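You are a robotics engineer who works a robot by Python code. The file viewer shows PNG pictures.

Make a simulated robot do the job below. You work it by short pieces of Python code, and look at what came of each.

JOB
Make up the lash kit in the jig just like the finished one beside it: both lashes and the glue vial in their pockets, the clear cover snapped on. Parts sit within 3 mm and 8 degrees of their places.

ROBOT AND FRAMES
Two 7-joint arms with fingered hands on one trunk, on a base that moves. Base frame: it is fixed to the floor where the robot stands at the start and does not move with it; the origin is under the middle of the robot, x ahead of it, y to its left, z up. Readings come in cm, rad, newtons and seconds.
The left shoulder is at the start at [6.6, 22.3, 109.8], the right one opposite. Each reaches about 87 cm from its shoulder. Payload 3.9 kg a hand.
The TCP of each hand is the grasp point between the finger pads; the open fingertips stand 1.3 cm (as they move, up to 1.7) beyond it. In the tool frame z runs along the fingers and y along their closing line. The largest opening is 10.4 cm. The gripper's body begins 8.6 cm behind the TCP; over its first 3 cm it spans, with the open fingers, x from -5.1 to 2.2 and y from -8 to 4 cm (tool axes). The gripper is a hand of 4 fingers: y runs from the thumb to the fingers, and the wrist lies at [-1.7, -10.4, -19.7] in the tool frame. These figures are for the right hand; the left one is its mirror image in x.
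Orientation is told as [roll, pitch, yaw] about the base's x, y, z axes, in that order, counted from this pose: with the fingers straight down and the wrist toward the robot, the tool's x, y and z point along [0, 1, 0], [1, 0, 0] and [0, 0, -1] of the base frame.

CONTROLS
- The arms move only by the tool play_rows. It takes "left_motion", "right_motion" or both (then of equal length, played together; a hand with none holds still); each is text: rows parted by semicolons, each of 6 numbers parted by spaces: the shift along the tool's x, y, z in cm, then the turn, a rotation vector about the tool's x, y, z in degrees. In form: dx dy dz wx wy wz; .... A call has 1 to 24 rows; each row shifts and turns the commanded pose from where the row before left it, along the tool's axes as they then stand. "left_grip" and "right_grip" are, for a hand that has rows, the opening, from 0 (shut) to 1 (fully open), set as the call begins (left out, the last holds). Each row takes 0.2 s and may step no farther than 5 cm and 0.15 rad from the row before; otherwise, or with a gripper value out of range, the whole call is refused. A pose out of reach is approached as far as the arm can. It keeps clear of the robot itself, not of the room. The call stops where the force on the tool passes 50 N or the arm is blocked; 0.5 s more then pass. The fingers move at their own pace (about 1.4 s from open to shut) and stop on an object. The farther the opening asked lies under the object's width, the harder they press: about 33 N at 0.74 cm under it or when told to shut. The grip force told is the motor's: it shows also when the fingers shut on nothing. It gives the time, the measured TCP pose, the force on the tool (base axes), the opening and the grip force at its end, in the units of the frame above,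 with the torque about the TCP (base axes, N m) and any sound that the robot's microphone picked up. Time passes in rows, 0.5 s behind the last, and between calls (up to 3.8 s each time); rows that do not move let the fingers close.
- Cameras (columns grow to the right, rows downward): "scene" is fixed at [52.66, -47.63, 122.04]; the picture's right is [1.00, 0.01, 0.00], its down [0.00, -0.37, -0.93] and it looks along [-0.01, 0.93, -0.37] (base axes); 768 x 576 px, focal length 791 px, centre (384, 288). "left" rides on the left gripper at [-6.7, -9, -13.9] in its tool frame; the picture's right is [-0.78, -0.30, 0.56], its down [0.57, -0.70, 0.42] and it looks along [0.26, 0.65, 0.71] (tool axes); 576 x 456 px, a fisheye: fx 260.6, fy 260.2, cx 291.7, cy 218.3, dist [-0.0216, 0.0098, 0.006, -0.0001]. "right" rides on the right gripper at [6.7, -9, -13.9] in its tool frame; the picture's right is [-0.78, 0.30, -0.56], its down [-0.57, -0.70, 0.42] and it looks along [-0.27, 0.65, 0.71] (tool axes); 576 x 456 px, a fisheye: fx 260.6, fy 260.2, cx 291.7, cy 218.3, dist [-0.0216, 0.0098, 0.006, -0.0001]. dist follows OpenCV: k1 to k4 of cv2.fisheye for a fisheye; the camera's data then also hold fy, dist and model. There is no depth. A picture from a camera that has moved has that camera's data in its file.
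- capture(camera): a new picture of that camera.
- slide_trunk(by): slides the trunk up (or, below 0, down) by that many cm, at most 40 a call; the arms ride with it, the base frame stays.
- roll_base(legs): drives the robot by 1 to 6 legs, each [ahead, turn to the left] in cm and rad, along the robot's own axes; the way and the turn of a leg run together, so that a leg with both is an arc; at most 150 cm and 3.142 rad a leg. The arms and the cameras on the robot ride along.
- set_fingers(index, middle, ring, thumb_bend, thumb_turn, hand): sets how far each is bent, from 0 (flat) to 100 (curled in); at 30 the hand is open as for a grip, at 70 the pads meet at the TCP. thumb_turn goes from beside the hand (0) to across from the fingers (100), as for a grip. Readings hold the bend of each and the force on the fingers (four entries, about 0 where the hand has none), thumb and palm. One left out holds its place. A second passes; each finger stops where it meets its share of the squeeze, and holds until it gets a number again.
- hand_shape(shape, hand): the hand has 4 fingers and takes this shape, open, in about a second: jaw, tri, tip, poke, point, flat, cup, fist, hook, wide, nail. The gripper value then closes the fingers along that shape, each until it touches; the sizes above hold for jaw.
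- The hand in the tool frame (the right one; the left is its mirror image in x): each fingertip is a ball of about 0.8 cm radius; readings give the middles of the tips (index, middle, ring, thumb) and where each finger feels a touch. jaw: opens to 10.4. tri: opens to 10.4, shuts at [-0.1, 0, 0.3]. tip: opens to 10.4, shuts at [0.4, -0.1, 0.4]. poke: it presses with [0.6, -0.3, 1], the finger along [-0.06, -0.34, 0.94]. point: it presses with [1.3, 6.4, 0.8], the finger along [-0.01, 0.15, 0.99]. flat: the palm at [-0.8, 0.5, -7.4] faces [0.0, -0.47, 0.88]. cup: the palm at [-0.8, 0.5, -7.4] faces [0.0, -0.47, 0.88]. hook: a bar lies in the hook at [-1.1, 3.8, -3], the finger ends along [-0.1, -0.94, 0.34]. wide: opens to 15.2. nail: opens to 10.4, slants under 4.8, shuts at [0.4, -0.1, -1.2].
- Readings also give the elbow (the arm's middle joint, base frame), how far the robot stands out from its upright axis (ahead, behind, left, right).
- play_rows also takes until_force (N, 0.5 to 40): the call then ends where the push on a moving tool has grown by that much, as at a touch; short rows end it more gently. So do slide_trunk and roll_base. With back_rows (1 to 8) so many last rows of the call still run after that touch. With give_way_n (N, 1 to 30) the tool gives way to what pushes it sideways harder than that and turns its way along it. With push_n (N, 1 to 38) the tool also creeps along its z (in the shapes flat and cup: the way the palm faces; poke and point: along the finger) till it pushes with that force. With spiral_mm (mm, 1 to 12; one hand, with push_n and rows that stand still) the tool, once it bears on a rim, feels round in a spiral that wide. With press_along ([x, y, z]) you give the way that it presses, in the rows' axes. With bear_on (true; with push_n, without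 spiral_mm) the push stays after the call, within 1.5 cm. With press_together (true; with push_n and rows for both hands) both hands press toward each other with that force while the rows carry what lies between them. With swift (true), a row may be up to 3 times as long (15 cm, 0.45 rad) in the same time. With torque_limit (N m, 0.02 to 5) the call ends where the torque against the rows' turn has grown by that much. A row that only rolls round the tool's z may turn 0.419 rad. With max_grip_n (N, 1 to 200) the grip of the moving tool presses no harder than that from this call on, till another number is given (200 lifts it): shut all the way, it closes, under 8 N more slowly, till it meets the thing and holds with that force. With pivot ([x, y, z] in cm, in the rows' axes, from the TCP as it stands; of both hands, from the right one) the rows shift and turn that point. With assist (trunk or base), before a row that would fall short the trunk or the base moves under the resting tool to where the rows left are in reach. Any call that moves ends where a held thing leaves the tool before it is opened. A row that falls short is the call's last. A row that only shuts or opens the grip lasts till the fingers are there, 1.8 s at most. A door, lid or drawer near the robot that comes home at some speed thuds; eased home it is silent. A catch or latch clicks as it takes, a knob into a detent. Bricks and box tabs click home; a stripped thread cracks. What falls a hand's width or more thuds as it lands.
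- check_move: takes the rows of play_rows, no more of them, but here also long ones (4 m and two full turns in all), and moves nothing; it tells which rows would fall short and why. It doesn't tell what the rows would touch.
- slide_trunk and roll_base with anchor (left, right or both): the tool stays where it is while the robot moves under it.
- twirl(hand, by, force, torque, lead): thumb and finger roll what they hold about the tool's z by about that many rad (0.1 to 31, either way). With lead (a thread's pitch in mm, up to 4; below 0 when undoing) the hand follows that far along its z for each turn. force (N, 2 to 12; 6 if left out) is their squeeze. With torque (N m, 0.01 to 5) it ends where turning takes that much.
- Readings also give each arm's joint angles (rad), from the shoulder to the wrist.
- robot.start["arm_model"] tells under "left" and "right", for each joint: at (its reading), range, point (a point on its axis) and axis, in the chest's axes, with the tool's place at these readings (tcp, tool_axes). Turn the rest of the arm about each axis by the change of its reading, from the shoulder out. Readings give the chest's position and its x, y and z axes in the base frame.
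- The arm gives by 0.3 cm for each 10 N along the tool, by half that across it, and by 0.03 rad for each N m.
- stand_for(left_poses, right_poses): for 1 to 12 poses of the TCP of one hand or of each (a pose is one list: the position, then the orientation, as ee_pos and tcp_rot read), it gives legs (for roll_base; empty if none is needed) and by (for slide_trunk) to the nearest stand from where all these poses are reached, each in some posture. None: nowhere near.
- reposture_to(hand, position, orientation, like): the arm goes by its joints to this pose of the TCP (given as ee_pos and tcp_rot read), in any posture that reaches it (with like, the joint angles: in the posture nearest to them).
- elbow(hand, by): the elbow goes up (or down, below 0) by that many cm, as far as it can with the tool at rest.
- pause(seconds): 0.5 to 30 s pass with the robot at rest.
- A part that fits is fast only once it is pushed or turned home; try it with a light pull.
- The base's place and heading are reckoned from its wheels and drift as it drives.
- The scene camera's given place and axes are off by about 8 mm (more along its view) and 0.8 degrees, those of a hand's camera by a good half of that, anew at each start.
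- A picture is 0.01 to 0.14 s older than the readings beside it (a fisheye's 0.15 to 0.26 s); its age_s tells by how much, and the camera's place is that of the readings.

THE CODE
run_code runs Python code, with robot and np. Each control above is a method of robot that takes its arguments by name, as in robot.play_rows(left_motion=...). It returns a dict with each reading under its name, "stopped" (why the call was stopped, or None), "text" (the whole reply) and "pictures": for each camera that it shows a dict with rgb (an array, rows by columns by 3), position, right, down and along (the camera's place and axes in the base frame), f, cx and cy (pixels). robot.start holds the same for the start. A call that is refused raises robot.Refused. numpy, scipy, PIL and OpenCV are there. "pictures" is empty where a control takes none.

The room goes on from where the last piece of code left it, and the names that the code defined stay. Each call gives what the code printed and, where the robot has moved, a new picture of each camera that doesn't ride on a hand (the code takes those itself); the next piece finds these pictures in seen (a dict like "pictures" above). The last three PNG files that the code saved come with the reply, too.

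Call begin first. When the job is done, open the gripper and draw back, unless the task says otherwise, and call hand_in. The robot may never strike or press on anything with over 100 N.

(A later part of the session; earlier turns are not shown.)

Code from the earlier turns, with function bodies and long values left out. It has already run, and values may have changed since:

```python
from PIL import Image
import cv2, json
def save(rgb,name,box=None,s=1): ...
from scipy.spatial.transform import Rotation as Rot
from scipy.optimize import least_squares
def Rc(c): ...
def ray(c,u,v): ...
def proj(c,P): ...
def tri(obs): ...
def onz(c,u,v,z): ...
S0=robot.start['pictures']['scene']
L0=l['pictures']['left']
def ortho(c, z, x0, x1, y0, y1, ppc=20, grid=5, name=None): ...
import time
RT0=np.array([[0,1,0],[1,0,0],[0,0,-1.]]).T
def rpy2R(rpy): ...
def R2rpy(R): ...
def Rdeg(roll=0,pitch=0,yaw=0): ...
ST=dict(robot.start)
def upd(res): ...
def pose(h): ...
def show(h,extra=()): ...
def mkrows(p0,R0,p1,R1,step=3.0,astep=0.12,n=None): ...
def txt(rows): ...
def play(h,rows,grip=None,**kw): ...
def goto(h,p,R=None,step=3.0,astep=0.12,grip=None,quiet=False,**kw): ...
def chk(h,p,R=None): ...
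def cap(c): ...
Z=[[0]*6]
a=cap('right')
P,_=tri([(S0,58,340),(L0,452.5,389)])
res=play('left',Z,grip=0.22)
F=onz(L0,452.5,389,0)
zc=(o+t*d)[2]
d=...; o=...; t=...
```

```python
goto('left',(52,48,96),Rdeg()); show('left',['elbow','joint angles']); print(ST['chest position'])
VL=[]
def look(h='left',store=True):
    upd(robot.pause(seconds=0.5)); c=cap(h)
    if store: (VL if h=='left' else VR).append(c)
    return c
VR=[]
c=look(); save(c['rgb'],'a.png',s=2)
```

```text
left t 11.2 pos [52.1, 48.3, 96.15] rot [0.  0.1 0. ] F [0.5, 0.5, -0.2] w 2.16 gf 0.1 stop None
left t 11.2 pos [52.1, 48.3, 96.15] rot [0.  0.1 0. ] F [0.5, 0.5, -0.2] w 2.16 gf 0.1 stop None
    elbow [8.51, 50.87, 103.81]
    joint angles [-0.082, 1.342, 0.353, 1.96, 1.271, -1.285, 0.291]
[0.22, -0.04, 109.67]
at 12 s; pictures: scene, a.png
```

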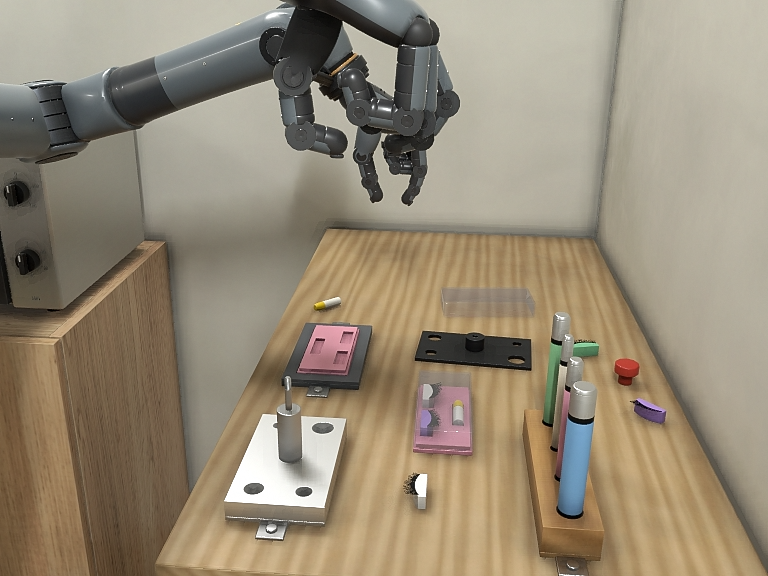

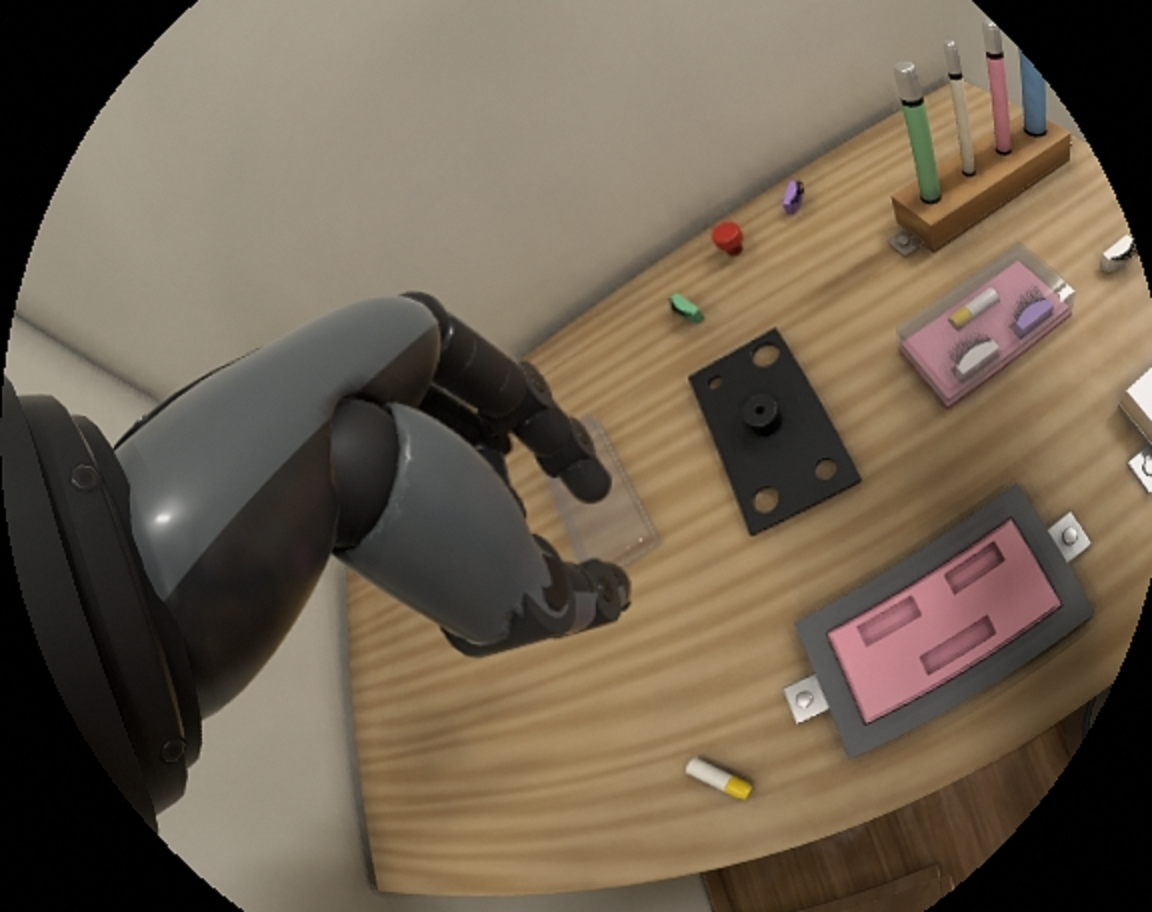

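```python
for i,(p,ang) in enumerate([((52,46,85),(0,0,0)),((47,41,85),(0,0,25)),((50,38,86),(0,0,-25))]):
    res=goto('left',p,Rdeg(*ang)); print(ST['left_elbow'])
    if res['stopped']: break
    c=look(); save(c['rgb'],'abc'[i]+'.png',s=2)
```

```text
left t 13.1 pos [52.0, 45.44, 84.6] rot [0.  0.1 0. ] F [0.1, 0.7, 0.3] w 2.16 gf 0.0 stop None
[6.56, 49.77, 99.6]
left t 15.0 pos [46.81, 41.15, 85.08] rot [-0.2 -0.2 25. ] F [-0.8, 0.6, -0.3] w 2.16 gf 0.0 stop None
[3.66, 48.58, 97.51]
left t 17.4 pos [50.05, 38.11, 86.1] rot [  0.2   0.2 -25.3] F [-0.4, 0.0, 0.2] w 2.16 gf 0.0 stop None
[7.16, 49.79, 100.65]
at 18 s; pictures: scene, a.png, b.png, c.png
```

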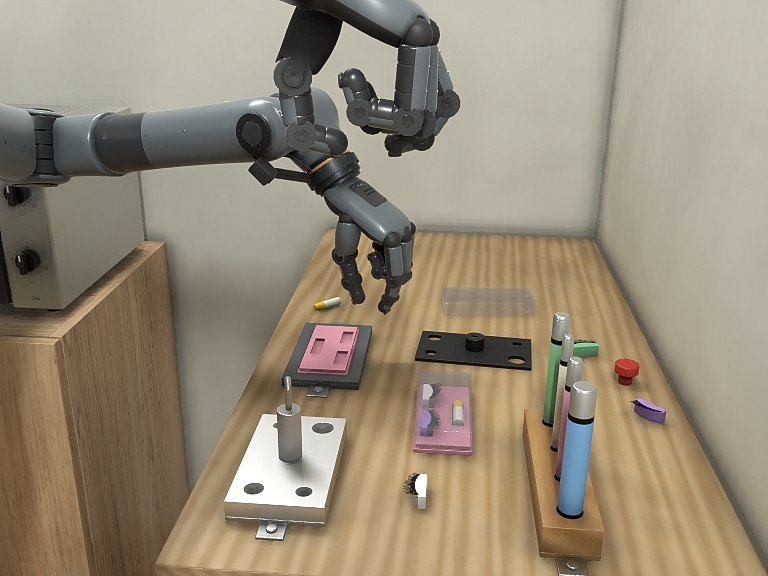

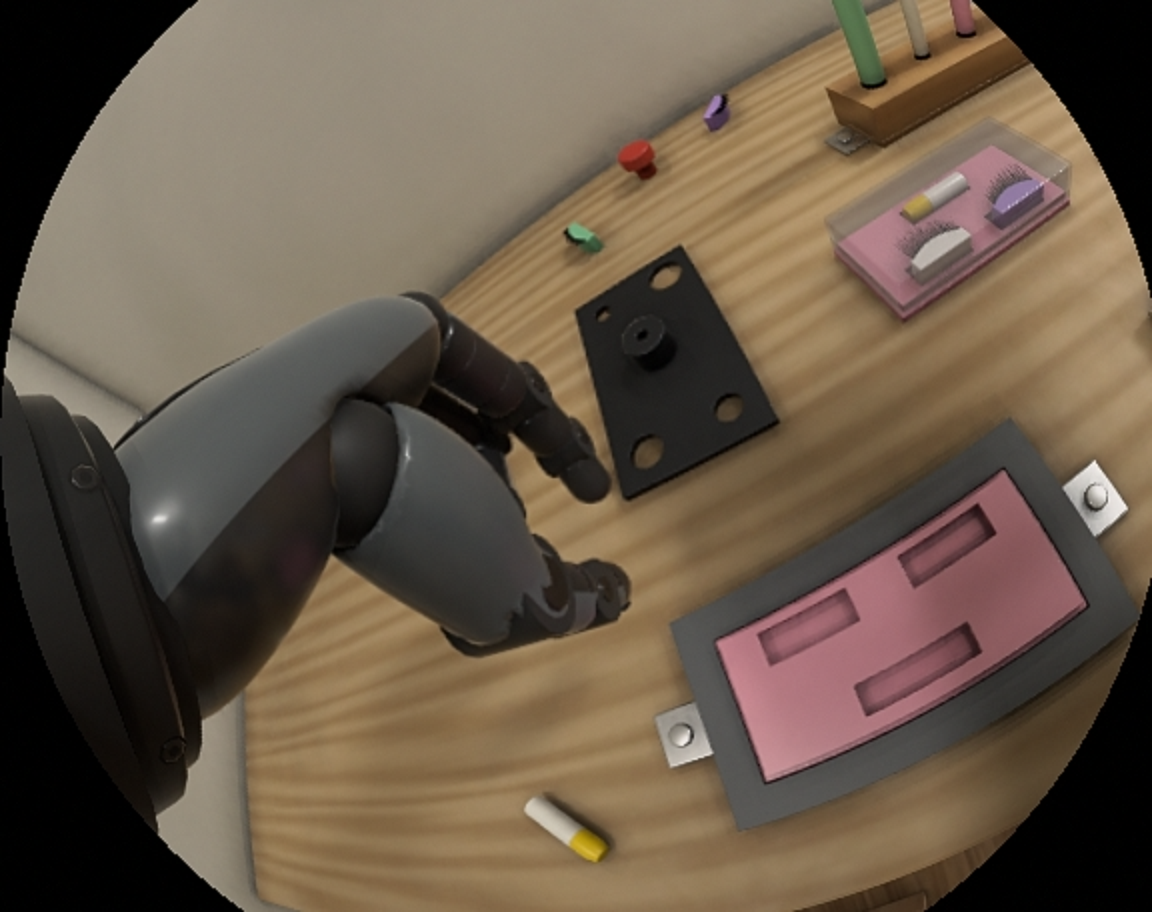

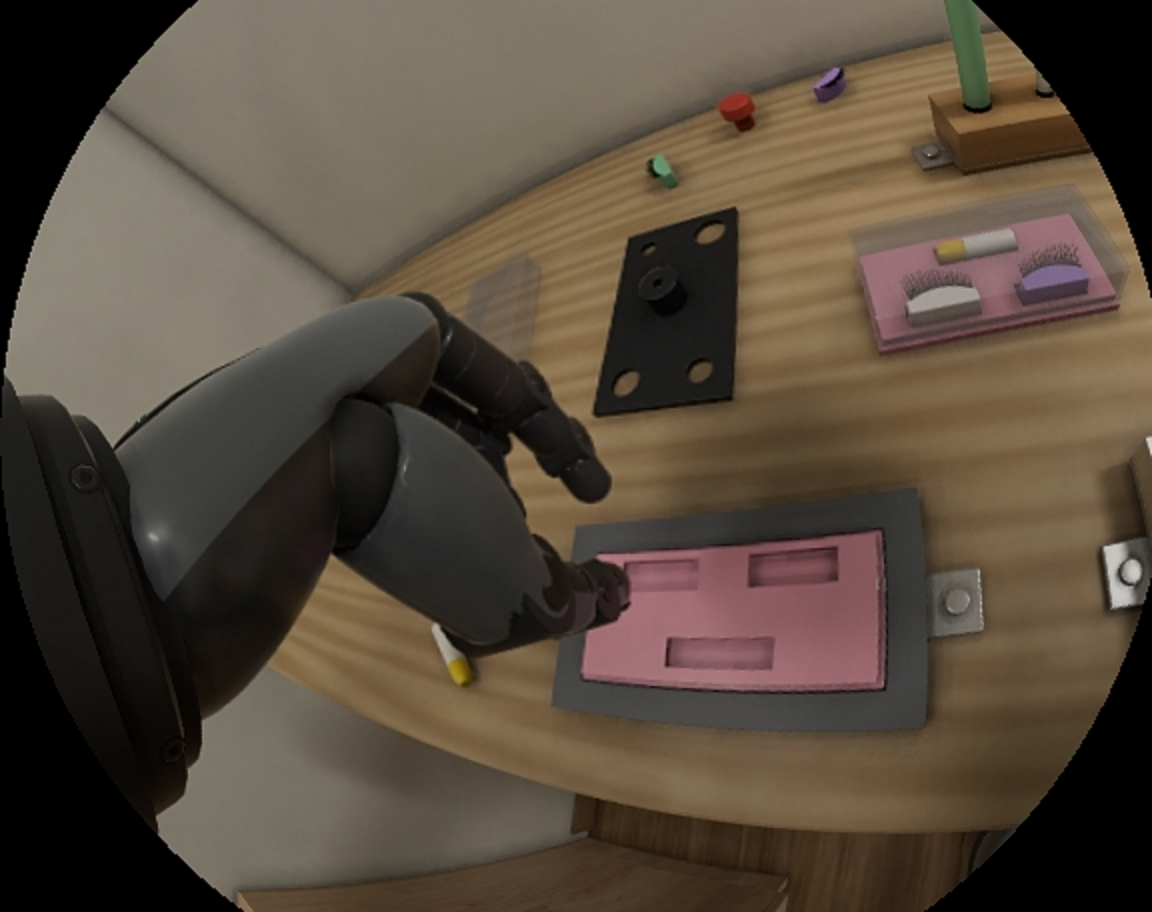

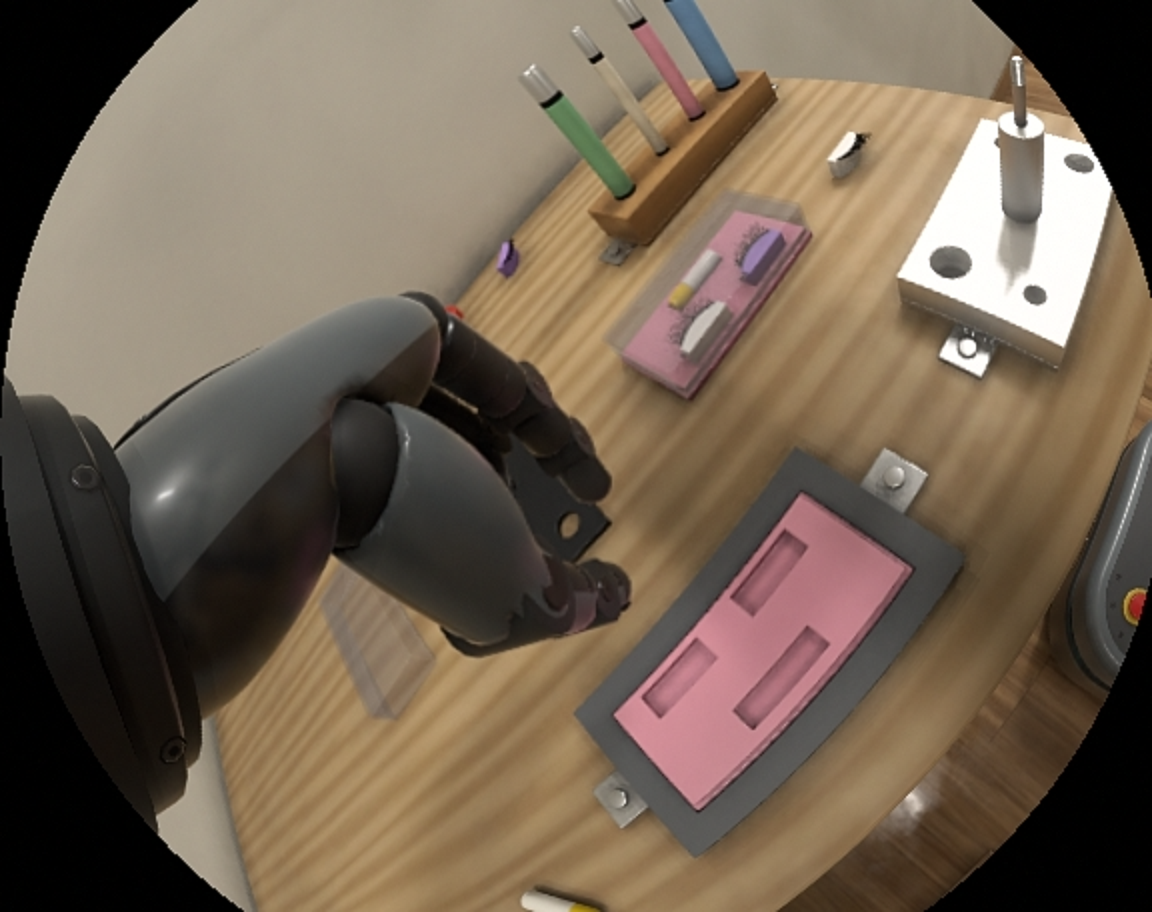

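```python
for c in VL: print(c['tp'],np.degrees(R2rpy(c['tR'])),(c['position']-c['tp'])@c['tR'])
for i,(p,ang) in enumerate([((52,40,88),(0,-20,0)),((52,42,88),(20,0,10)),((52,42,88),(-15,15,10)),((58,36,87),(0,0,25)),((62,44,87),(0,0,55)),((62,58,86),(0,0,20))]):
    print(chk('left',p,Rdeg(*ang)).split('\n')[0])
    res=goto('left',p,Rdeg(*ang)); 
    if res['stopped']: break
    c=look(); print('   ',c['tp'],ST['left_elbow'])
for n,c in zip('abc',VL[-3:]): save(c['rgb'],n+'.png',s=2)
```

```text
[52.11 48.29 96.16] [0.   0.06 0.  ] [ -6.83  -8.87 -13.95]
[52.01 45.46 84.55] [0.   0.06 0.  ] [ -6.88  -9.05 -14.03]
[46.81 41.16 85.1 ] [-0.29 -0.23 25.1 ] [ -6.91  -8.96 -14.07]
[50.04 38.14 86.13] [  0.11   0.06 -25.1 ] [ -6.87  -8.81 -14.07]
every row is in reach
left t 19.4 pos [52.13, 39.98, 87.96] rot [  0.1 -19.8   0. ] F [0.0, 0.6, -1.1] w 2.16 gf 0.2 stop None
    [52.13 39.99 87.95] [2.26, 46.31, 93.69]
every row is in reach
left t 21.3 pos [52.0, 41.71, 87.91] rot [20.3 -0.1 10.2] F [0.2, 1.3, -0.4] w 2.16 gf 0.0 stop None
    [52.01 42.   87.96] [11.58, 48.87, 98.63]
every row is in reach
left t 23.4 pos [52.01, 42.03, 87.99] rot [-15.1  14.9   9.8] F [0.7, 0.5, -0.7] w 2.16 gf 0.1 stop None
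    [52.02 42.05 87.97] [12.49, 47.61, 95.73]
every row is in reach
left t 25.1 pos [58.0, 35.87, 87.04] rot [ 0.2  0.3 25.2] F [-0.5, 0.7, 0.9] w 2.16 gf 0.0 stop None
    [57.98 35.91 87.05] [16.9, 45.7, 95.7]
every row is in reach
left t 27.0 pos [62.24, 44.14, 87.06] rot [-0.1 -0.2 55.2] F [-0.4, -0.7, -0.1] w 2.16 gf 0.2 stop None
    [62.22 44.12 87.07] [22.11, 43.41, 96.01]
every row is in reach
left t 29.2 pos [61.95, 58.09, 85.81] rot [-0.5 -0.1 20.3] F [0.0, -0.1, 0.0] w 2.16 gf 0.3 stop None
    [61.97 58.08 85.76] [17.84, 47.6, 99.97]
at 30 s; pictures: scene, a.png, b.png, c.png
```

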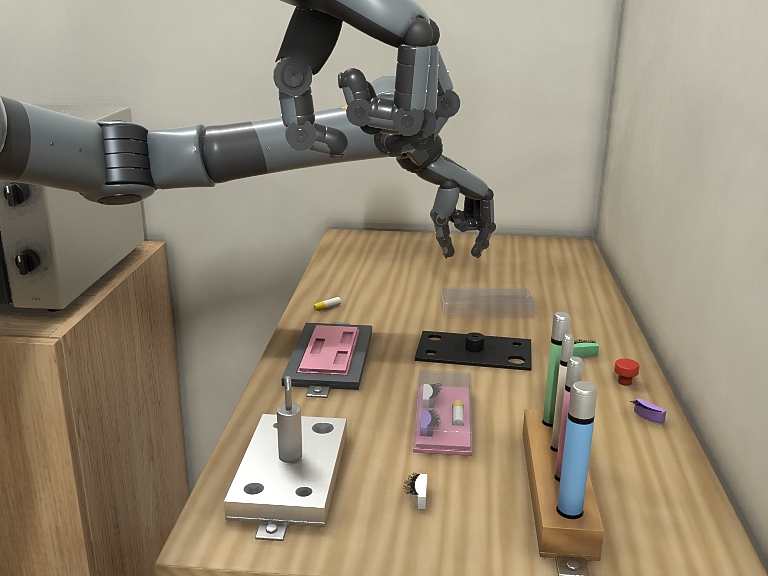

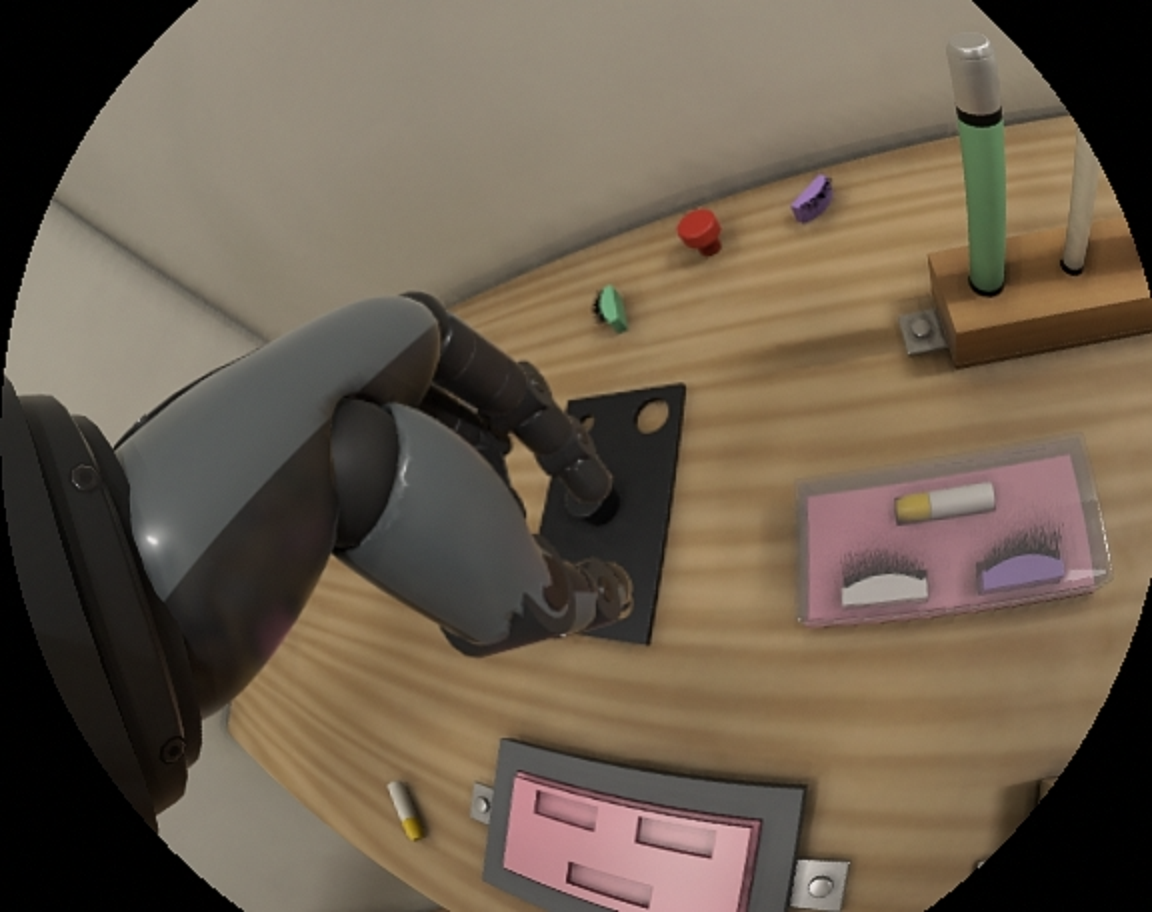

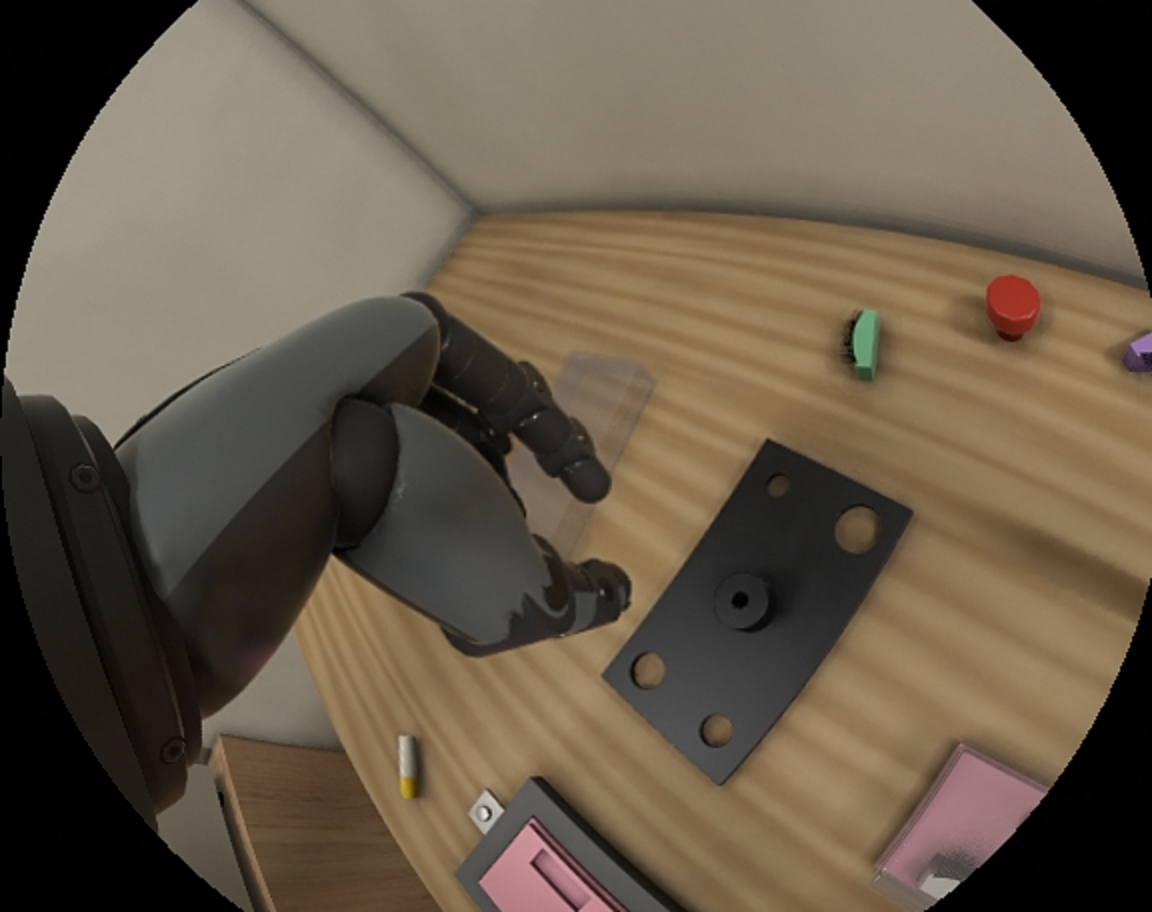

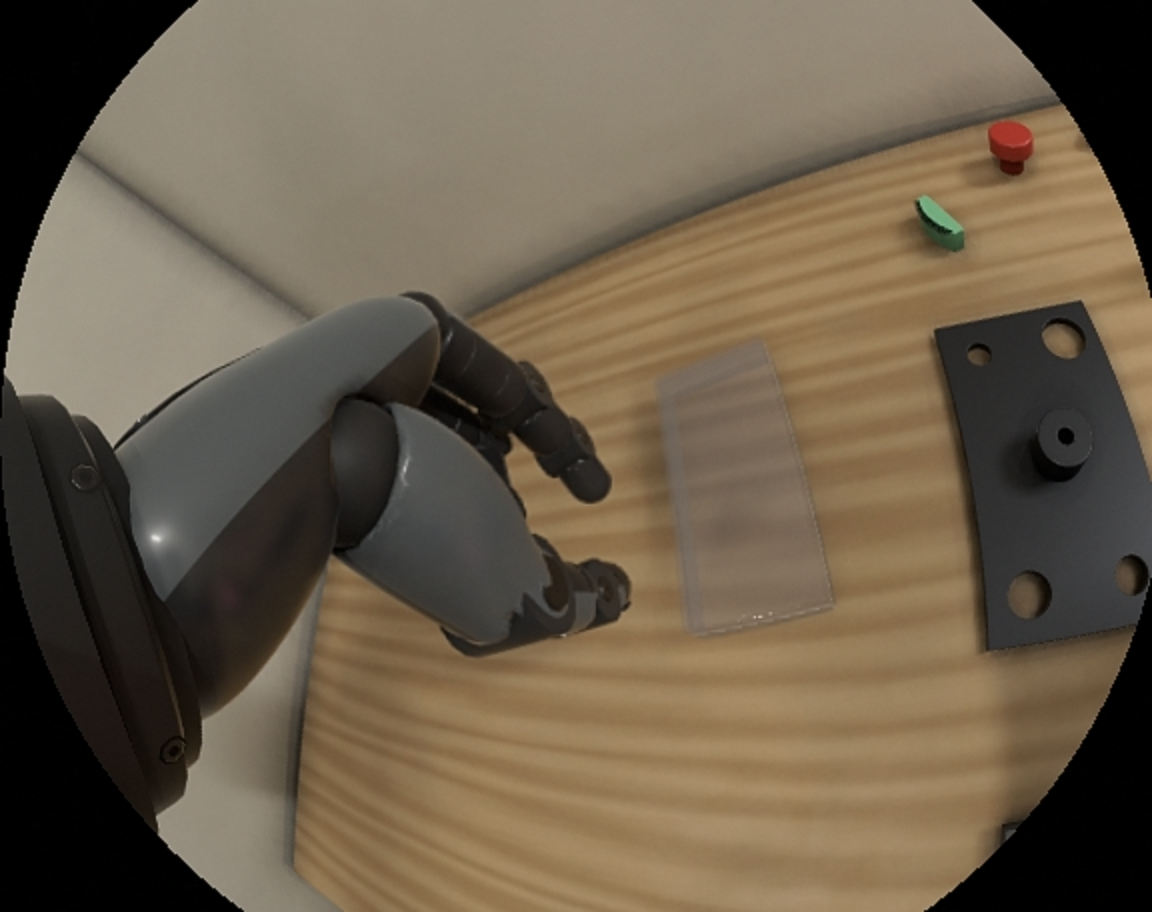

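```python
for c in VL: print(c['tp'],np.degrees(R2rpy(c['tR'])),(c['position']-c['tp'])@c['tR'], np.degrees(Rot.from_matrix(c['tR'].T@Rc(c)).as_rotvec()))
# rough tray corner triangulation
o=[(VL[1],1005/2,470/2),(VL[2],879/2,531/2),(VL[3],802/2,493/2),(VL[7],753/2,826/2)]
print(tri(o))
print(tri([(VL[1],981/2,503/2),(VL[2],837/2,547/2),(VL[3],785/2,529/2),(VL[7],716/2,831/2)]))
print('jig',tri([(VL[1],1010/2,419/2),(VL[2],917/2,489/2),(VL[3],797/2,448/2),(VL[7],805/2,787/2)]))
ims=[ortho(VL[i],80.3,39,51,28,48,36,grid=2) for i in (1,2,3)]
Image.fromarray(np.hstack(ims)).save('a.png')
ims=[ortho(VL[i],80.3,39,51,28,48,36,grid=2) for i in (4,5,6)]
Image.fromarray(np.hstack(ims)).save('b.png')
save(S0['rgb'],'c.png',(275,310,385,400),10)
```

```text
[52.11 48.29 96.16] [0.   0.06 0.  ] [ -6.83  -8.87 -13.95] [ -35.97  -47.16 -139.83]
[52.01 45.46 84.55] [0.   0.06 0.  ] [ -6.88  -9.05 -14.03] [ -35.95  -47.24 -139.8 ]
[46.81 41.16 85.1 ] [-0.29 -0.23 25.1 ] [ -6.91  -8.96 -14.07] [ -36.07  -47.01 -139.69]
[50.04 38.14 86.13] [  0.11   0.06 -25.1 ] [ -6.87  -8.81 -14.07] [ -35.95  -46.91 -139.85]
[52.13 39.99 87.95] [ -0.06 -19.77  -0.06] [ -6.81  -9.02 -14.08] [ -36.08  -46.96 -139.79]
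[52.01 42.   87.96] [20.17  0.   10.14] [ -6.85  -9.02 -14.15] [ -36.15  -46.98 -139.76]
[52.02 42.05 87.97] [-15.07  14.9    9.8 ] [ -6.94  -9.14 -13.84] [ -36.    -47.15 -139.7 ]
[57.98 35.91 87.05] [ 0.17  0.29 25.1 ] [ -6.8   -9.06 -14.05] [ -35.85  -47.05 -139.92]
[62.22 44.12 87.07] [-0.06 -0.4  55.06] [ -6.72  -9.19 -14.08] [ -35.78  -46.93 -139.93]
[61.97 58.08 85.76] [-0.34 -0.06 19.71] [ -6.88  -8.91 -13.83] [ -36.06  -47.1  -139.95]
(array([46.92, 31.57, 80.03]), [0.18, 0.21, 0.18, 0.12])
(array([46.6 , 33.16, 80.1 ]), [0.26, 0.19, 0.19, 0.08])
jig (array([48.48, 29.74, 79.32]), [0.2, 0.17, 0.16, 0.08])
at 30 s; pictures: a.png, b.png, c.png
```

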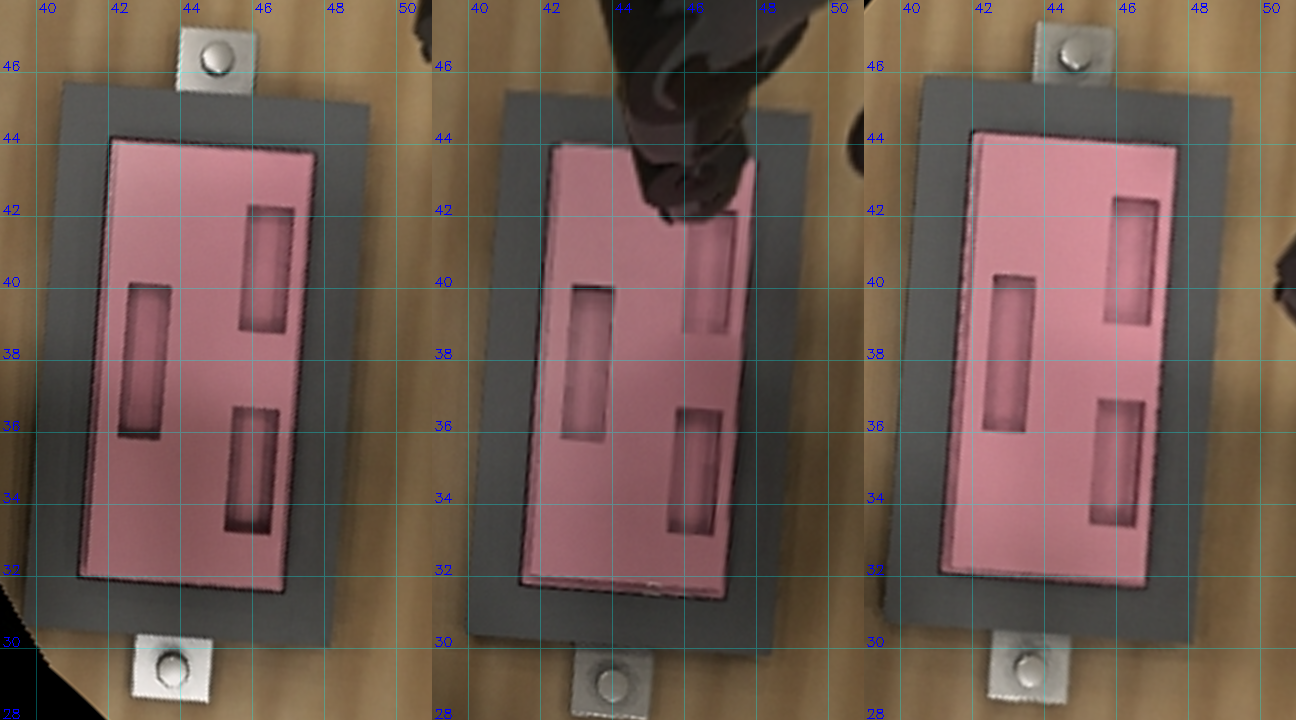

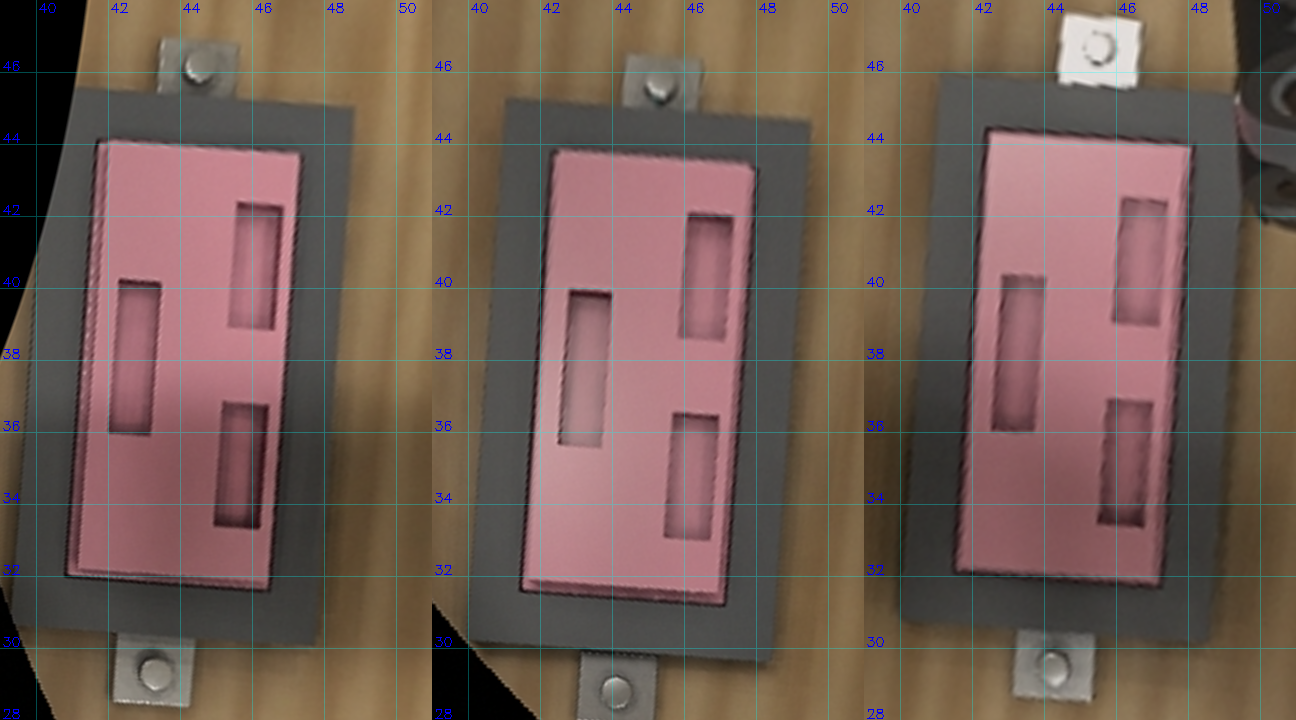

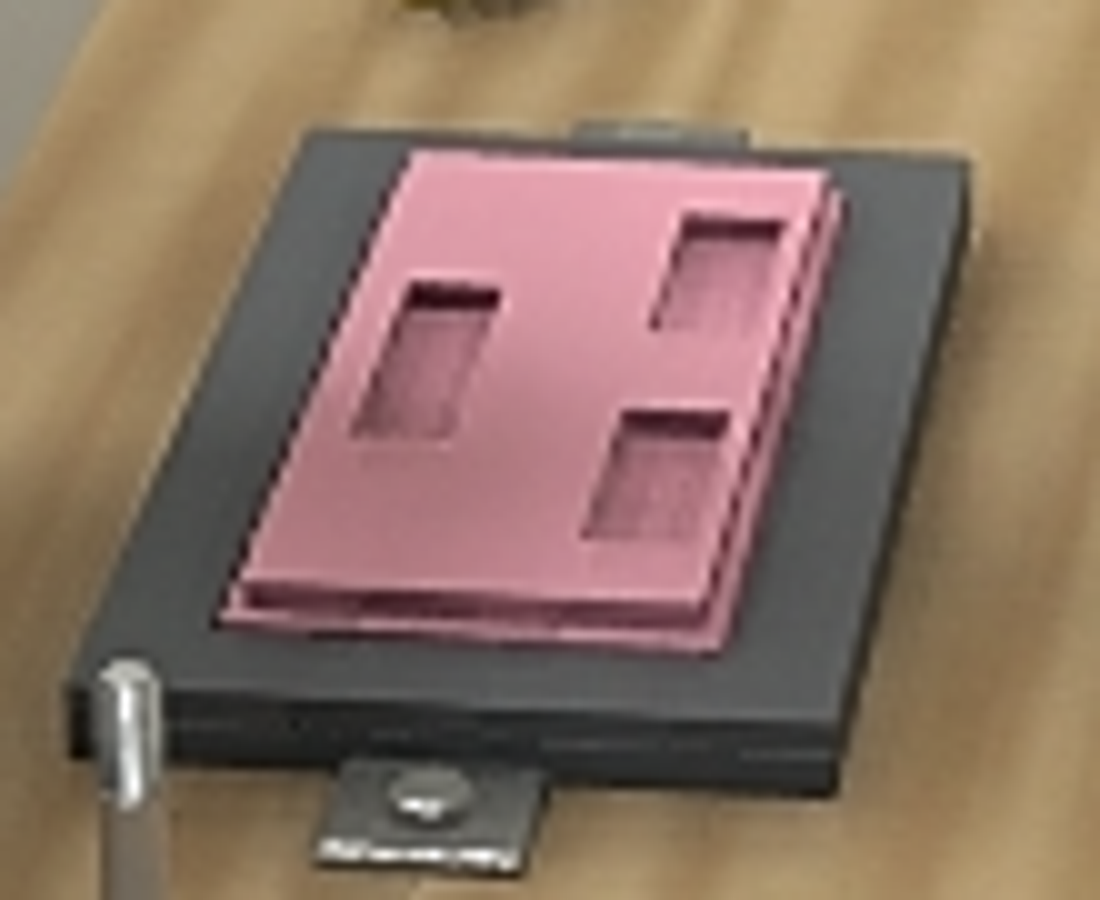

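```python
from scipy.ndimage import map_coordinates,gaussian_filter1d
def samp(c,P):
    uv=proj(c,P); im=np.asarray(c['rgb']).astype(np.float32)
    sh=uv.shape[:-1]
    out=cv2.remap(im,uv[...,0].astype(np.float32).reshape(sh[0],-1),uv[...,1].astype(np.float32).reshape(sh[0],-1),cv2.INTER_CUBIC)
    return out.reshape(sh+(3,)),uv
# hand mask for left camera (tip shape) in pixels
HM=np.zeros((456,576),np.uint8)
cv2.fillPoly(HM,[np.array([(0,180),(60,205),(120,165),(205,140),(240,160),(282,185),(312,235),(300,258),(270,245),(265,262),(322,280),(322,310),(285,325),(235,335),(165,290),(110,365),(85,440),(0,456)],np.int32)],1)
def valid(c,uv):
    u,v=uv[...,0],uv[...,1]
    if c['cam']=='scene': return (u>3)&(u<765)&(v>3)&(v<573)
    ok=(u>3)&(u<572)&(v>3)&(v<452)&(np.hypot(u-291.7,v-218.3)<283)
    uu=u if c['cam']=='left' else 583.4-u
    return ok&(HM[np.clip(v,0,455).astype(int),np.clip(uu,0,575).astype(int)]==0)
def findedge(c,P,t,n,hl,rng,fn,minstr=4):
    # strip centred at P, along t (half length hl), across n; fn(rgb)->scalar that rises along +n at the edge
    s=np.arange(-rng-0.1,rng+0.1,0.01); a=np.linspace(-hl,hl,11)
    G=P+a[:,None,None]*t+s[None,:,None]*n
    im,uv=samp(c,G)
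    if not valid(c,uv).all(): return None
    pr=fn(im).mean(0); 
    pxs=np.linalg.norm(uv[5,-1]-uv[5,0])/len(s)
    g=gaussian_filter1d(pr,0.6/pxs,order=1,mode='nearest')/pxs
    g[:10]=0;g[-10:]=0
    i=int(np.argmax(g))
    if g[i]<minstr or i<=10 or i>=len(s)-11: return None
    return s[i],g[i]
def rect_edges(cx,cy,yaw,w,l):
    ex=np.array([np.cos(yaw),np.sin(yaw),0]);ey=np.array([-np.sin(yaw),np.cos(yaw),0]);C=np.array([cx,cy,0])
    return [(C+ex*w/2,ey,ex,l/2),(C-ex*w/2,ey,-ex,l/2),(C+ey*l/2,ex,ey,w/2),(C-ey*l/2,ex,-ey,w/2)]
lum=lambda im: im.mean(-1)
red=lambda im: im[...,0]
def corr(c,x):
    d=dict(c); R=Rc(c); d['position']=np.array(c['position'])+R@x[:3]; R2=R@Rot.from_rotvec(x[3:6]).as_matrix()
    d['right'],d['down'],d['along']=R2.T; return d
names=['jx','jy','jyaw','ztop','zjig','ztab','jw','jl','lx','ly1','ly2','lw','ll','vx','vy','vw','vl','px','py','pyaw','pw','pl','zpl']
m0=dict(jx=44.4,jy=37.8,jyaw=np.radians(-3.5),ztop=80.1,zjig=79.4,ztab=78.5,jw=8.7,jl=15.3,lx=1.85,ly1=2.8,ly2=-2.8,lw=1.27,ll=3.5,vx=-1.45,vy=0.0,vw=1.18,vl=4.3,px=62.8,py=40.1,pyaw=np.radians(-8.5),pw=13.9,pl=7.9,zpl=78.8)
def model(m):
    cs,sn=np.cos(m['jyaw']),np.sin(m['jyaw'])
    T=lambda a,b:(m['jx']+cs*a-sn*b,m['jy']+sn*a+cs*b)
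    return [(rect_edges(*T(m['lx'],m['ly1']),m['jyaw'],m['lw'],m['ll']),m['ztop'],m['ztop']),
            (rect_edges(*T(m['lx'],m['ly2']),m['jyaw'],m['lw'],m['ll']),m['ztop'],m['ztop']),
            (rect_edges(*T(m['vx'],m['vy']),m['jyaw'],m['vw'],m['vl']),m['ztop'],m['ztop']),
            (rect_edges(m['jx'],m['jy'],m['jyaw'],m['jw'],m['jl']),m['zjig'],m['ztab']),
            (rect_edges(m['px'],m['py'],m['pyaw'],m['pw'],m['pl']),m['zpl'],m['ztab'])]
FR=[[-.6,0,.6],[-.6,0,.6],[0],[0]]
def observe(c,m,rng,which=(0,1,2,3,4)):
    obs=[]
    for ri,(E,zt,zb) in enumerate(model(m)):
        if ri not in which: continue
        for ei,(M,t,n,hl) in enumerate(E):
            out=(c['position']-M)@n>0; z=zb if out else zt
            fr=FR[ei] if ri<3 else ([-.8,-.5,-.2,.2,.5,.8] if (ri==4 or ei<2) else [-.8,-.5,.5,.8])
            for f in fr:
                P=M+t*hl*f+np.array([0,0,z])
                r_=findedge(c,P,t,n,0.35 if ri<3 else 0.6,rng if ri>=3 else min(rng,0.45),red if ri<3 else (lambda im:im[...,0]),3 if ri<3 else 6)
                if r_: obs.append((ri,ei,bool(out),proj(c,P+n*r_[0])))
    return obs
def resid_view(c,mod,obs,rays):
    Rm=Rc(c);o=c['position'];out=[]
    D=rays@Rm.T
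    for (ri,ei,ou,uv),d in zip(obs,D):
        E,zt,zb=mod[ri];M,t,n,hl=E[ei];P=M+np.array([0,0,zb if ou else zt])
        N=np.cross(P-o,t);N/=np.linalg.norm(N);out.append(N@d*c['f'])
    return np.array(out)
def camrays(c,obs): return np.array([Rc(c).T@ray(c,*o[3])[1] for o in obs]).reshape(-1,3)
def BA(views,m,X,dv,rng,sp=0.07,sr=0.002):
    cams=[corr(corr(c,X),d) for c,d in zip(views,dv)]
    O=[observe(c,m,rng) for c in cams]; RY=[camrays(c,o) for c,o in zip(cams,O)]
    def unpack(x): return dict(zip(names,x[:len(names)])),x[len(names):len(names)+6],x[len(names)+6:].reshape(-1,6)
    def f(x):
        m,X,dv=unpack(x);mod=model(m);r=[]
        for c,d,o,ry in zip(views,dv,O,RY):
            r.append(resid_view(corr(corr(c,X),d),mod,o,ry)/0.3)
        r.append((dv/np.array([sp]*3+[sr]*3)).ravel()); r.append(X/np.array([.5]*3+[.01]*3))
        return np.concatenate(r)
    x0=np.concatenate([[m[k] for k in names],X,np.ravel(dv)])
    s=least_squares(f,x0,loss='soft_l1',x_scale='jac',max_nfev=15)
    m,X,dv=unpack(s.x); n=sum(map(len,O))
    print('n',[len(o) for o in O],'med px',np.median(np.abs(s.fun[:n]))*0.3,'X',X[:3],np.degrees(X[3:]))
    return m,X,dv,s
t0=time.time()
m=dict(m0);XL=np.zeros(6);dv=np.zeros((len(VL),6))
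for rng in (0.7,0.4,0.2):
    m,XL,dv,s=BA(VL,m,XL,dv,rng)
print({k:round(v,3) for k,v in m.items()}); print(np.c_[dv[:,:3],np.degrees(dv[:,3:])]); print(time.time()-t0)
```

```text
n [64, 61, 55, 40, 48, 64, 54, 41, 36, 18] med px 0.17367900578989046 X [ 0.02  0.01 -0.01] [-0.04  0.03 -0.02]
n [65, 60, 56, 41, 47, 64, 56, 41, 36, 19] med px 0.10062868341892033 X [0.04 0.11 0.39] [-0.18 -0.05 -0.39]
n [65, 61, 57, 42, 47, 64, 54, 47, 35, 16] med px 0.09199779356200781 X [0.1  0.16 0.61] [-0.17 -0.03 -0.39]
{'jx': np.float64(44.823), 'jy': np.float64(38.006), 'jyaw': np.float64(-0.067), 'ztop': np.float64(79.52), 'zjig': np.float64(78.892), 'ztab': np.float64(78.145), 'jw': np.float64(9.052), 'jl': np.float64(16.078), 'lx': np.float64(1.726), 'ly1': np.float64(2.915), 'ly2': np.float64(-2.735), 'lw': np.float64(1.354), 'll': np.float64(3.558), 'vx': np.float64(-1.496), 'vy': np.float64(0.091), 'vw': np.float64(1.244), 'vl': np.float64(4.4), 'px': np.float64(62.753), 'py': np.float64(40.497), 'pyaw': np.float64(-0.147), 'pw': np.float64(14.084), 'pl': np.float64(8.026), 'zpl': np.float64(78.536)}
[[-0.06  0.14 -0.03  0.02 -0.05  0.05]
 [-0.11  0.    0.11 -0.03  0.05  0.04]
 [-0.    0.1  -0.11 -0.01  0.    0.05]
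 [ 0.03 -0.02  0.03  0.01 -0.   -0.03]
 [ 0.02 -0.13  0.06  0.02 -0.03 -0.01]
 [ 0.04  0.06 -0.03  0.05  0.01 -0.03]
 [-0.05 -0.06 -0.02  0.01  0.01  0.02]
 [ 0.01 -0.02  0.02 -0.03 -0.02 -0.03]
 [-0.01  0.    0.09 -0.01 -0.04  0.  ]
 [ 0.17 -0.02 -0.12 -0.04  0.06 -0.1 ]]
78.36190271377563
at 30 s; pictures: none, as the robot has not moved
```

```python
def model_arr(m):
    mod=model(m); M=np.zeros((5,4,2,3));T=np.zeros((5,4,3))
    for ri,(E,zt,zb) in enumerate(mod):
        for ei,(Mm,t,n,hl) in enumerate(E):
            M[ri,ei,0]=Mm+[0,0,zt];M[ri,ei,1]=Mm+[0,0,zb];T[ri,ei]=t
    return M,T
def rv(pos,Rm,MA,idx,rays):
    M,T=MA;N=np.cross(M[idx[:,0],idx[:,1],idx[:,2]]-pos,T[idx[:,0],idx[:,1]]);N/=np.linalg.norm(N,axis=1)[:,None]
    return (N*(rays@Rm.T)).sum(1)*260
def GN(f,x0,it=15,robust=True,nrob=None):
    x=np.array(x0,float)
    for k in range(it):
        r=f(x);J=np.zeros((len(r),len(x)))
        for i in range(len(x)):
            d=x.copy();d[i]+=1e-5;J[:,i]=(f(d)-r)/1e-5
        w=np.ones(len(r))
        if robust: w[:nrob]=1/np.sqrt(1+(r[:nrob]/1.5)**2)
        dx=np.linalg.lstsq(J*w[:,None],-r*w,rcond=None)[0];x+=dx
        if np.abs(dx).max()<2e-4:break
    Jw=J*w[:,None];cov=np.linalg.pinv(Jw.T@Jw)
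    return x,f(x),np.sqrt(np.diag(cov))
def BA(views,m,X,dv,rng,sp=0.07,sr=0.001,O=None):
    cams=[corr(corr(c,X),d) for c,d in zip(views,dv)]
    if O is None: O=[observe(c,m,rng) for c in cams]
    RY=[camrays(c,o) for c,o in zip(cams,O)]; IX=[np.array([[a,b,int(c_)] for a,b,c_,_ in o]).reshape(-1,3) for o in O]
    PR=[(np.array(c['position']),Rc(c)) for c in views]
    def unpack(x): return dict(zip(names,x[:len(names)])),x[len(names):len(names)+6],x[len(names)+6:].reshape(-1,6)
    def f(x):
        m,X,dv=unpack(x);MA=model_arr(m);r=[];RX=Rot.from_rotvec(X[3:]).as_matrix();RD=Rot.from_rotvec(dv[:,3:]).as_matrix()
        for (p,R),d,rd,ix,ry in zip(PR,dv,RD,IX,RY):
            R1=R@RX;r.append(rv(p+R@X[:3]+R1@d[:3],R1@rd,MA,ix,ry)/0.25)
        r.append((dv/np.array([sp]*3+[sr]*3)).ravel()); r.append(X/np.array([.5]*3+[.01]*3))
        return np.concatenate(r)
    x0=np.concatenate([[m[k] for k in names],X,np.ravel(dv)]);n=sum(map(len,O))
    x,r,sd=GN(f,x0,nrob=n)
    m,X,dv=unpack(x)
    print('n',n,'med px %.3f'%(np.median(np.abs(r[:n]))*0.25),'X',X[:3],np.degrees(X[3:]),'sd',sd[len(names):len(names)+3],'dv rms',dv[:,:3].std(0),np.degrees(dv[:,3:].std(0)))
    return m,X,dv,O
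t0=time.time()
for rng in (0.25,0.2): m,XL,dv,O=BA(VL,m,XL,dv,rng)
print({k:round(float(v),3) for k,v in m.items()}); print(np.c_[dv[:,:3],np.degrees(dv[:,3:])]); print(time.time()-t0)
# alternative: camera from TCP reading
offL=np.mean([(c['position']-c['tp'])@c['tR'] for c in VL],0); RoL=Rot.from_matrix([c['tR'].T@Rc(c) for c in VL]).mean().as_matrix()
def fromtcp(c):
    d=dict(c);d['position']=c['tp']+c['tR']@offL;d['right'],d['down'],d['along']=(c['tR']@RoL).T;return d
m2,X2,dv2,_=BA([fromtcp(c) for c in VL],m,XL,dv,0.2,O=O,sr=0.002)
print({k:round(float(v),3) for k,v in m2.items()}); print(np.c_[dv2[:,:3],np.degrees(dv2[:,3:])])
```

```text
n 488 med px 0.073 X [0.14 0.17 0.61] [-0.17 -0.1  -0.34] sd [0.09 0.09 0.11] dv rms [0.06 0.07 0.07] [0.01 0.02 0.02]
n 487 med px 0.074 X [0.13 0.18 0.61] [-0.17 -0.1  -0.33] sd [0.09 0.09 0.11] dv rms [0.06 0.07 0.07] [0.01 0.02 0.02]
{'jx': 44.807, 'jy': 38.004, 'jyaw': -0.067, 'ztop': 79.497, 'zjig': 78.925, 'ztab': 78.091, 'jw': 8.996, 'jl': 16.061, 'lx': 1.725, 'ly1': 2.93, 'ly2': -2.72, 'lw': 1.353, 'll': 3.557, 'vx': -1.495, 'vy': 0.106, 'vw': 1.242, 'vl': 4.402, 'px': 62.758, 'py': 40.518, 'pyaw': -0.147, 'pw': 14.09, 'pl': 8.034, 'zpl': 78.497}
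[[-0.08  0.12 -0.05 -0.01 -0.01  0.03]
 [-0.09  0.02  0.11 -0.02  0.01  0.03]
 [-0.01  0.11 -0.09  0.01 -0.    0.02]
 [ 0.04 -0.02  0.04  0.01  0.01 -0.  ]
 [ 0.02 -0.12  0.06  0.01 -0.02 -0.01]
 [ 0.05  0.04 -0.05  0.01  0.02 -0.02]
 [-0.06 -0.05 -0.01  0.01 -0.    0.01]
 [ 0.02 -0.02  0.   -0.02 -0.02 -0.02]
 [-0.02 -0.02  0.1  -0.01 -0.03 -0.02]
 [ 0.13 -0.05 -0.11  0.    0.04 -0.02]]
6.6064231395721436
n 487 med px 0.071 X [0.04 0.28 0.8 ] [-0.27 -0.23 -0.38] sd [0.1  0.09 0.12] dv rms [0.06 0.04 0.05] [0.04 0.04 0.06]
{'jx': 44.835, 'jy': 38.253, 'jyaw': -0.064, 'ztop': 79.395, 'zjig': 78.822, 'ztab': 77.995, 'jw': 8.987, 'jl': 16.045, 'lx': 1.722, 'ly1': 2.921, 'ly2': -2.725, 'lw': 1.352, 'll': 3.555, 'vx': -1.496, 'vy': 0.098, 'vw': 1.241, 'vl': 4.397, 'px': 62.76, 'py': 40.811, 'pyaw': -0.144, 'pw': 14.079, 'pl': 8.03, 'zpl': 78.393}
[[-0.06  0.07  0.03 -0.   -0.07  0.06]
 [-0.07  0.05  0.03  0.03  0.    0.02]
 [-0.02 -0.01 -0.06  0.07 -0.    0.1 ]
 [ 0.02 -0.04  0.02  0.02  0.02 -0.01]
 [-0.04 -0.03 -0.02 -0.06 -0.05  0.06]
 [ 0.01  0.03 -0.08 -0.04  0.04  0.01]
 [ 0.02 -0.01 -0.04  0.06  0.07 -0.01]
 [-0.   -0.01  0.02 -0.02 -0.01 -0.11]
 [-0.01  0.01  0.05 -0.06 -0.04 -0.06]
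 [ 0.15 -0.06  0.06 -0.02  0.05 -0.07]]
at 30 s; pictures: none, as the robot has not moved
```

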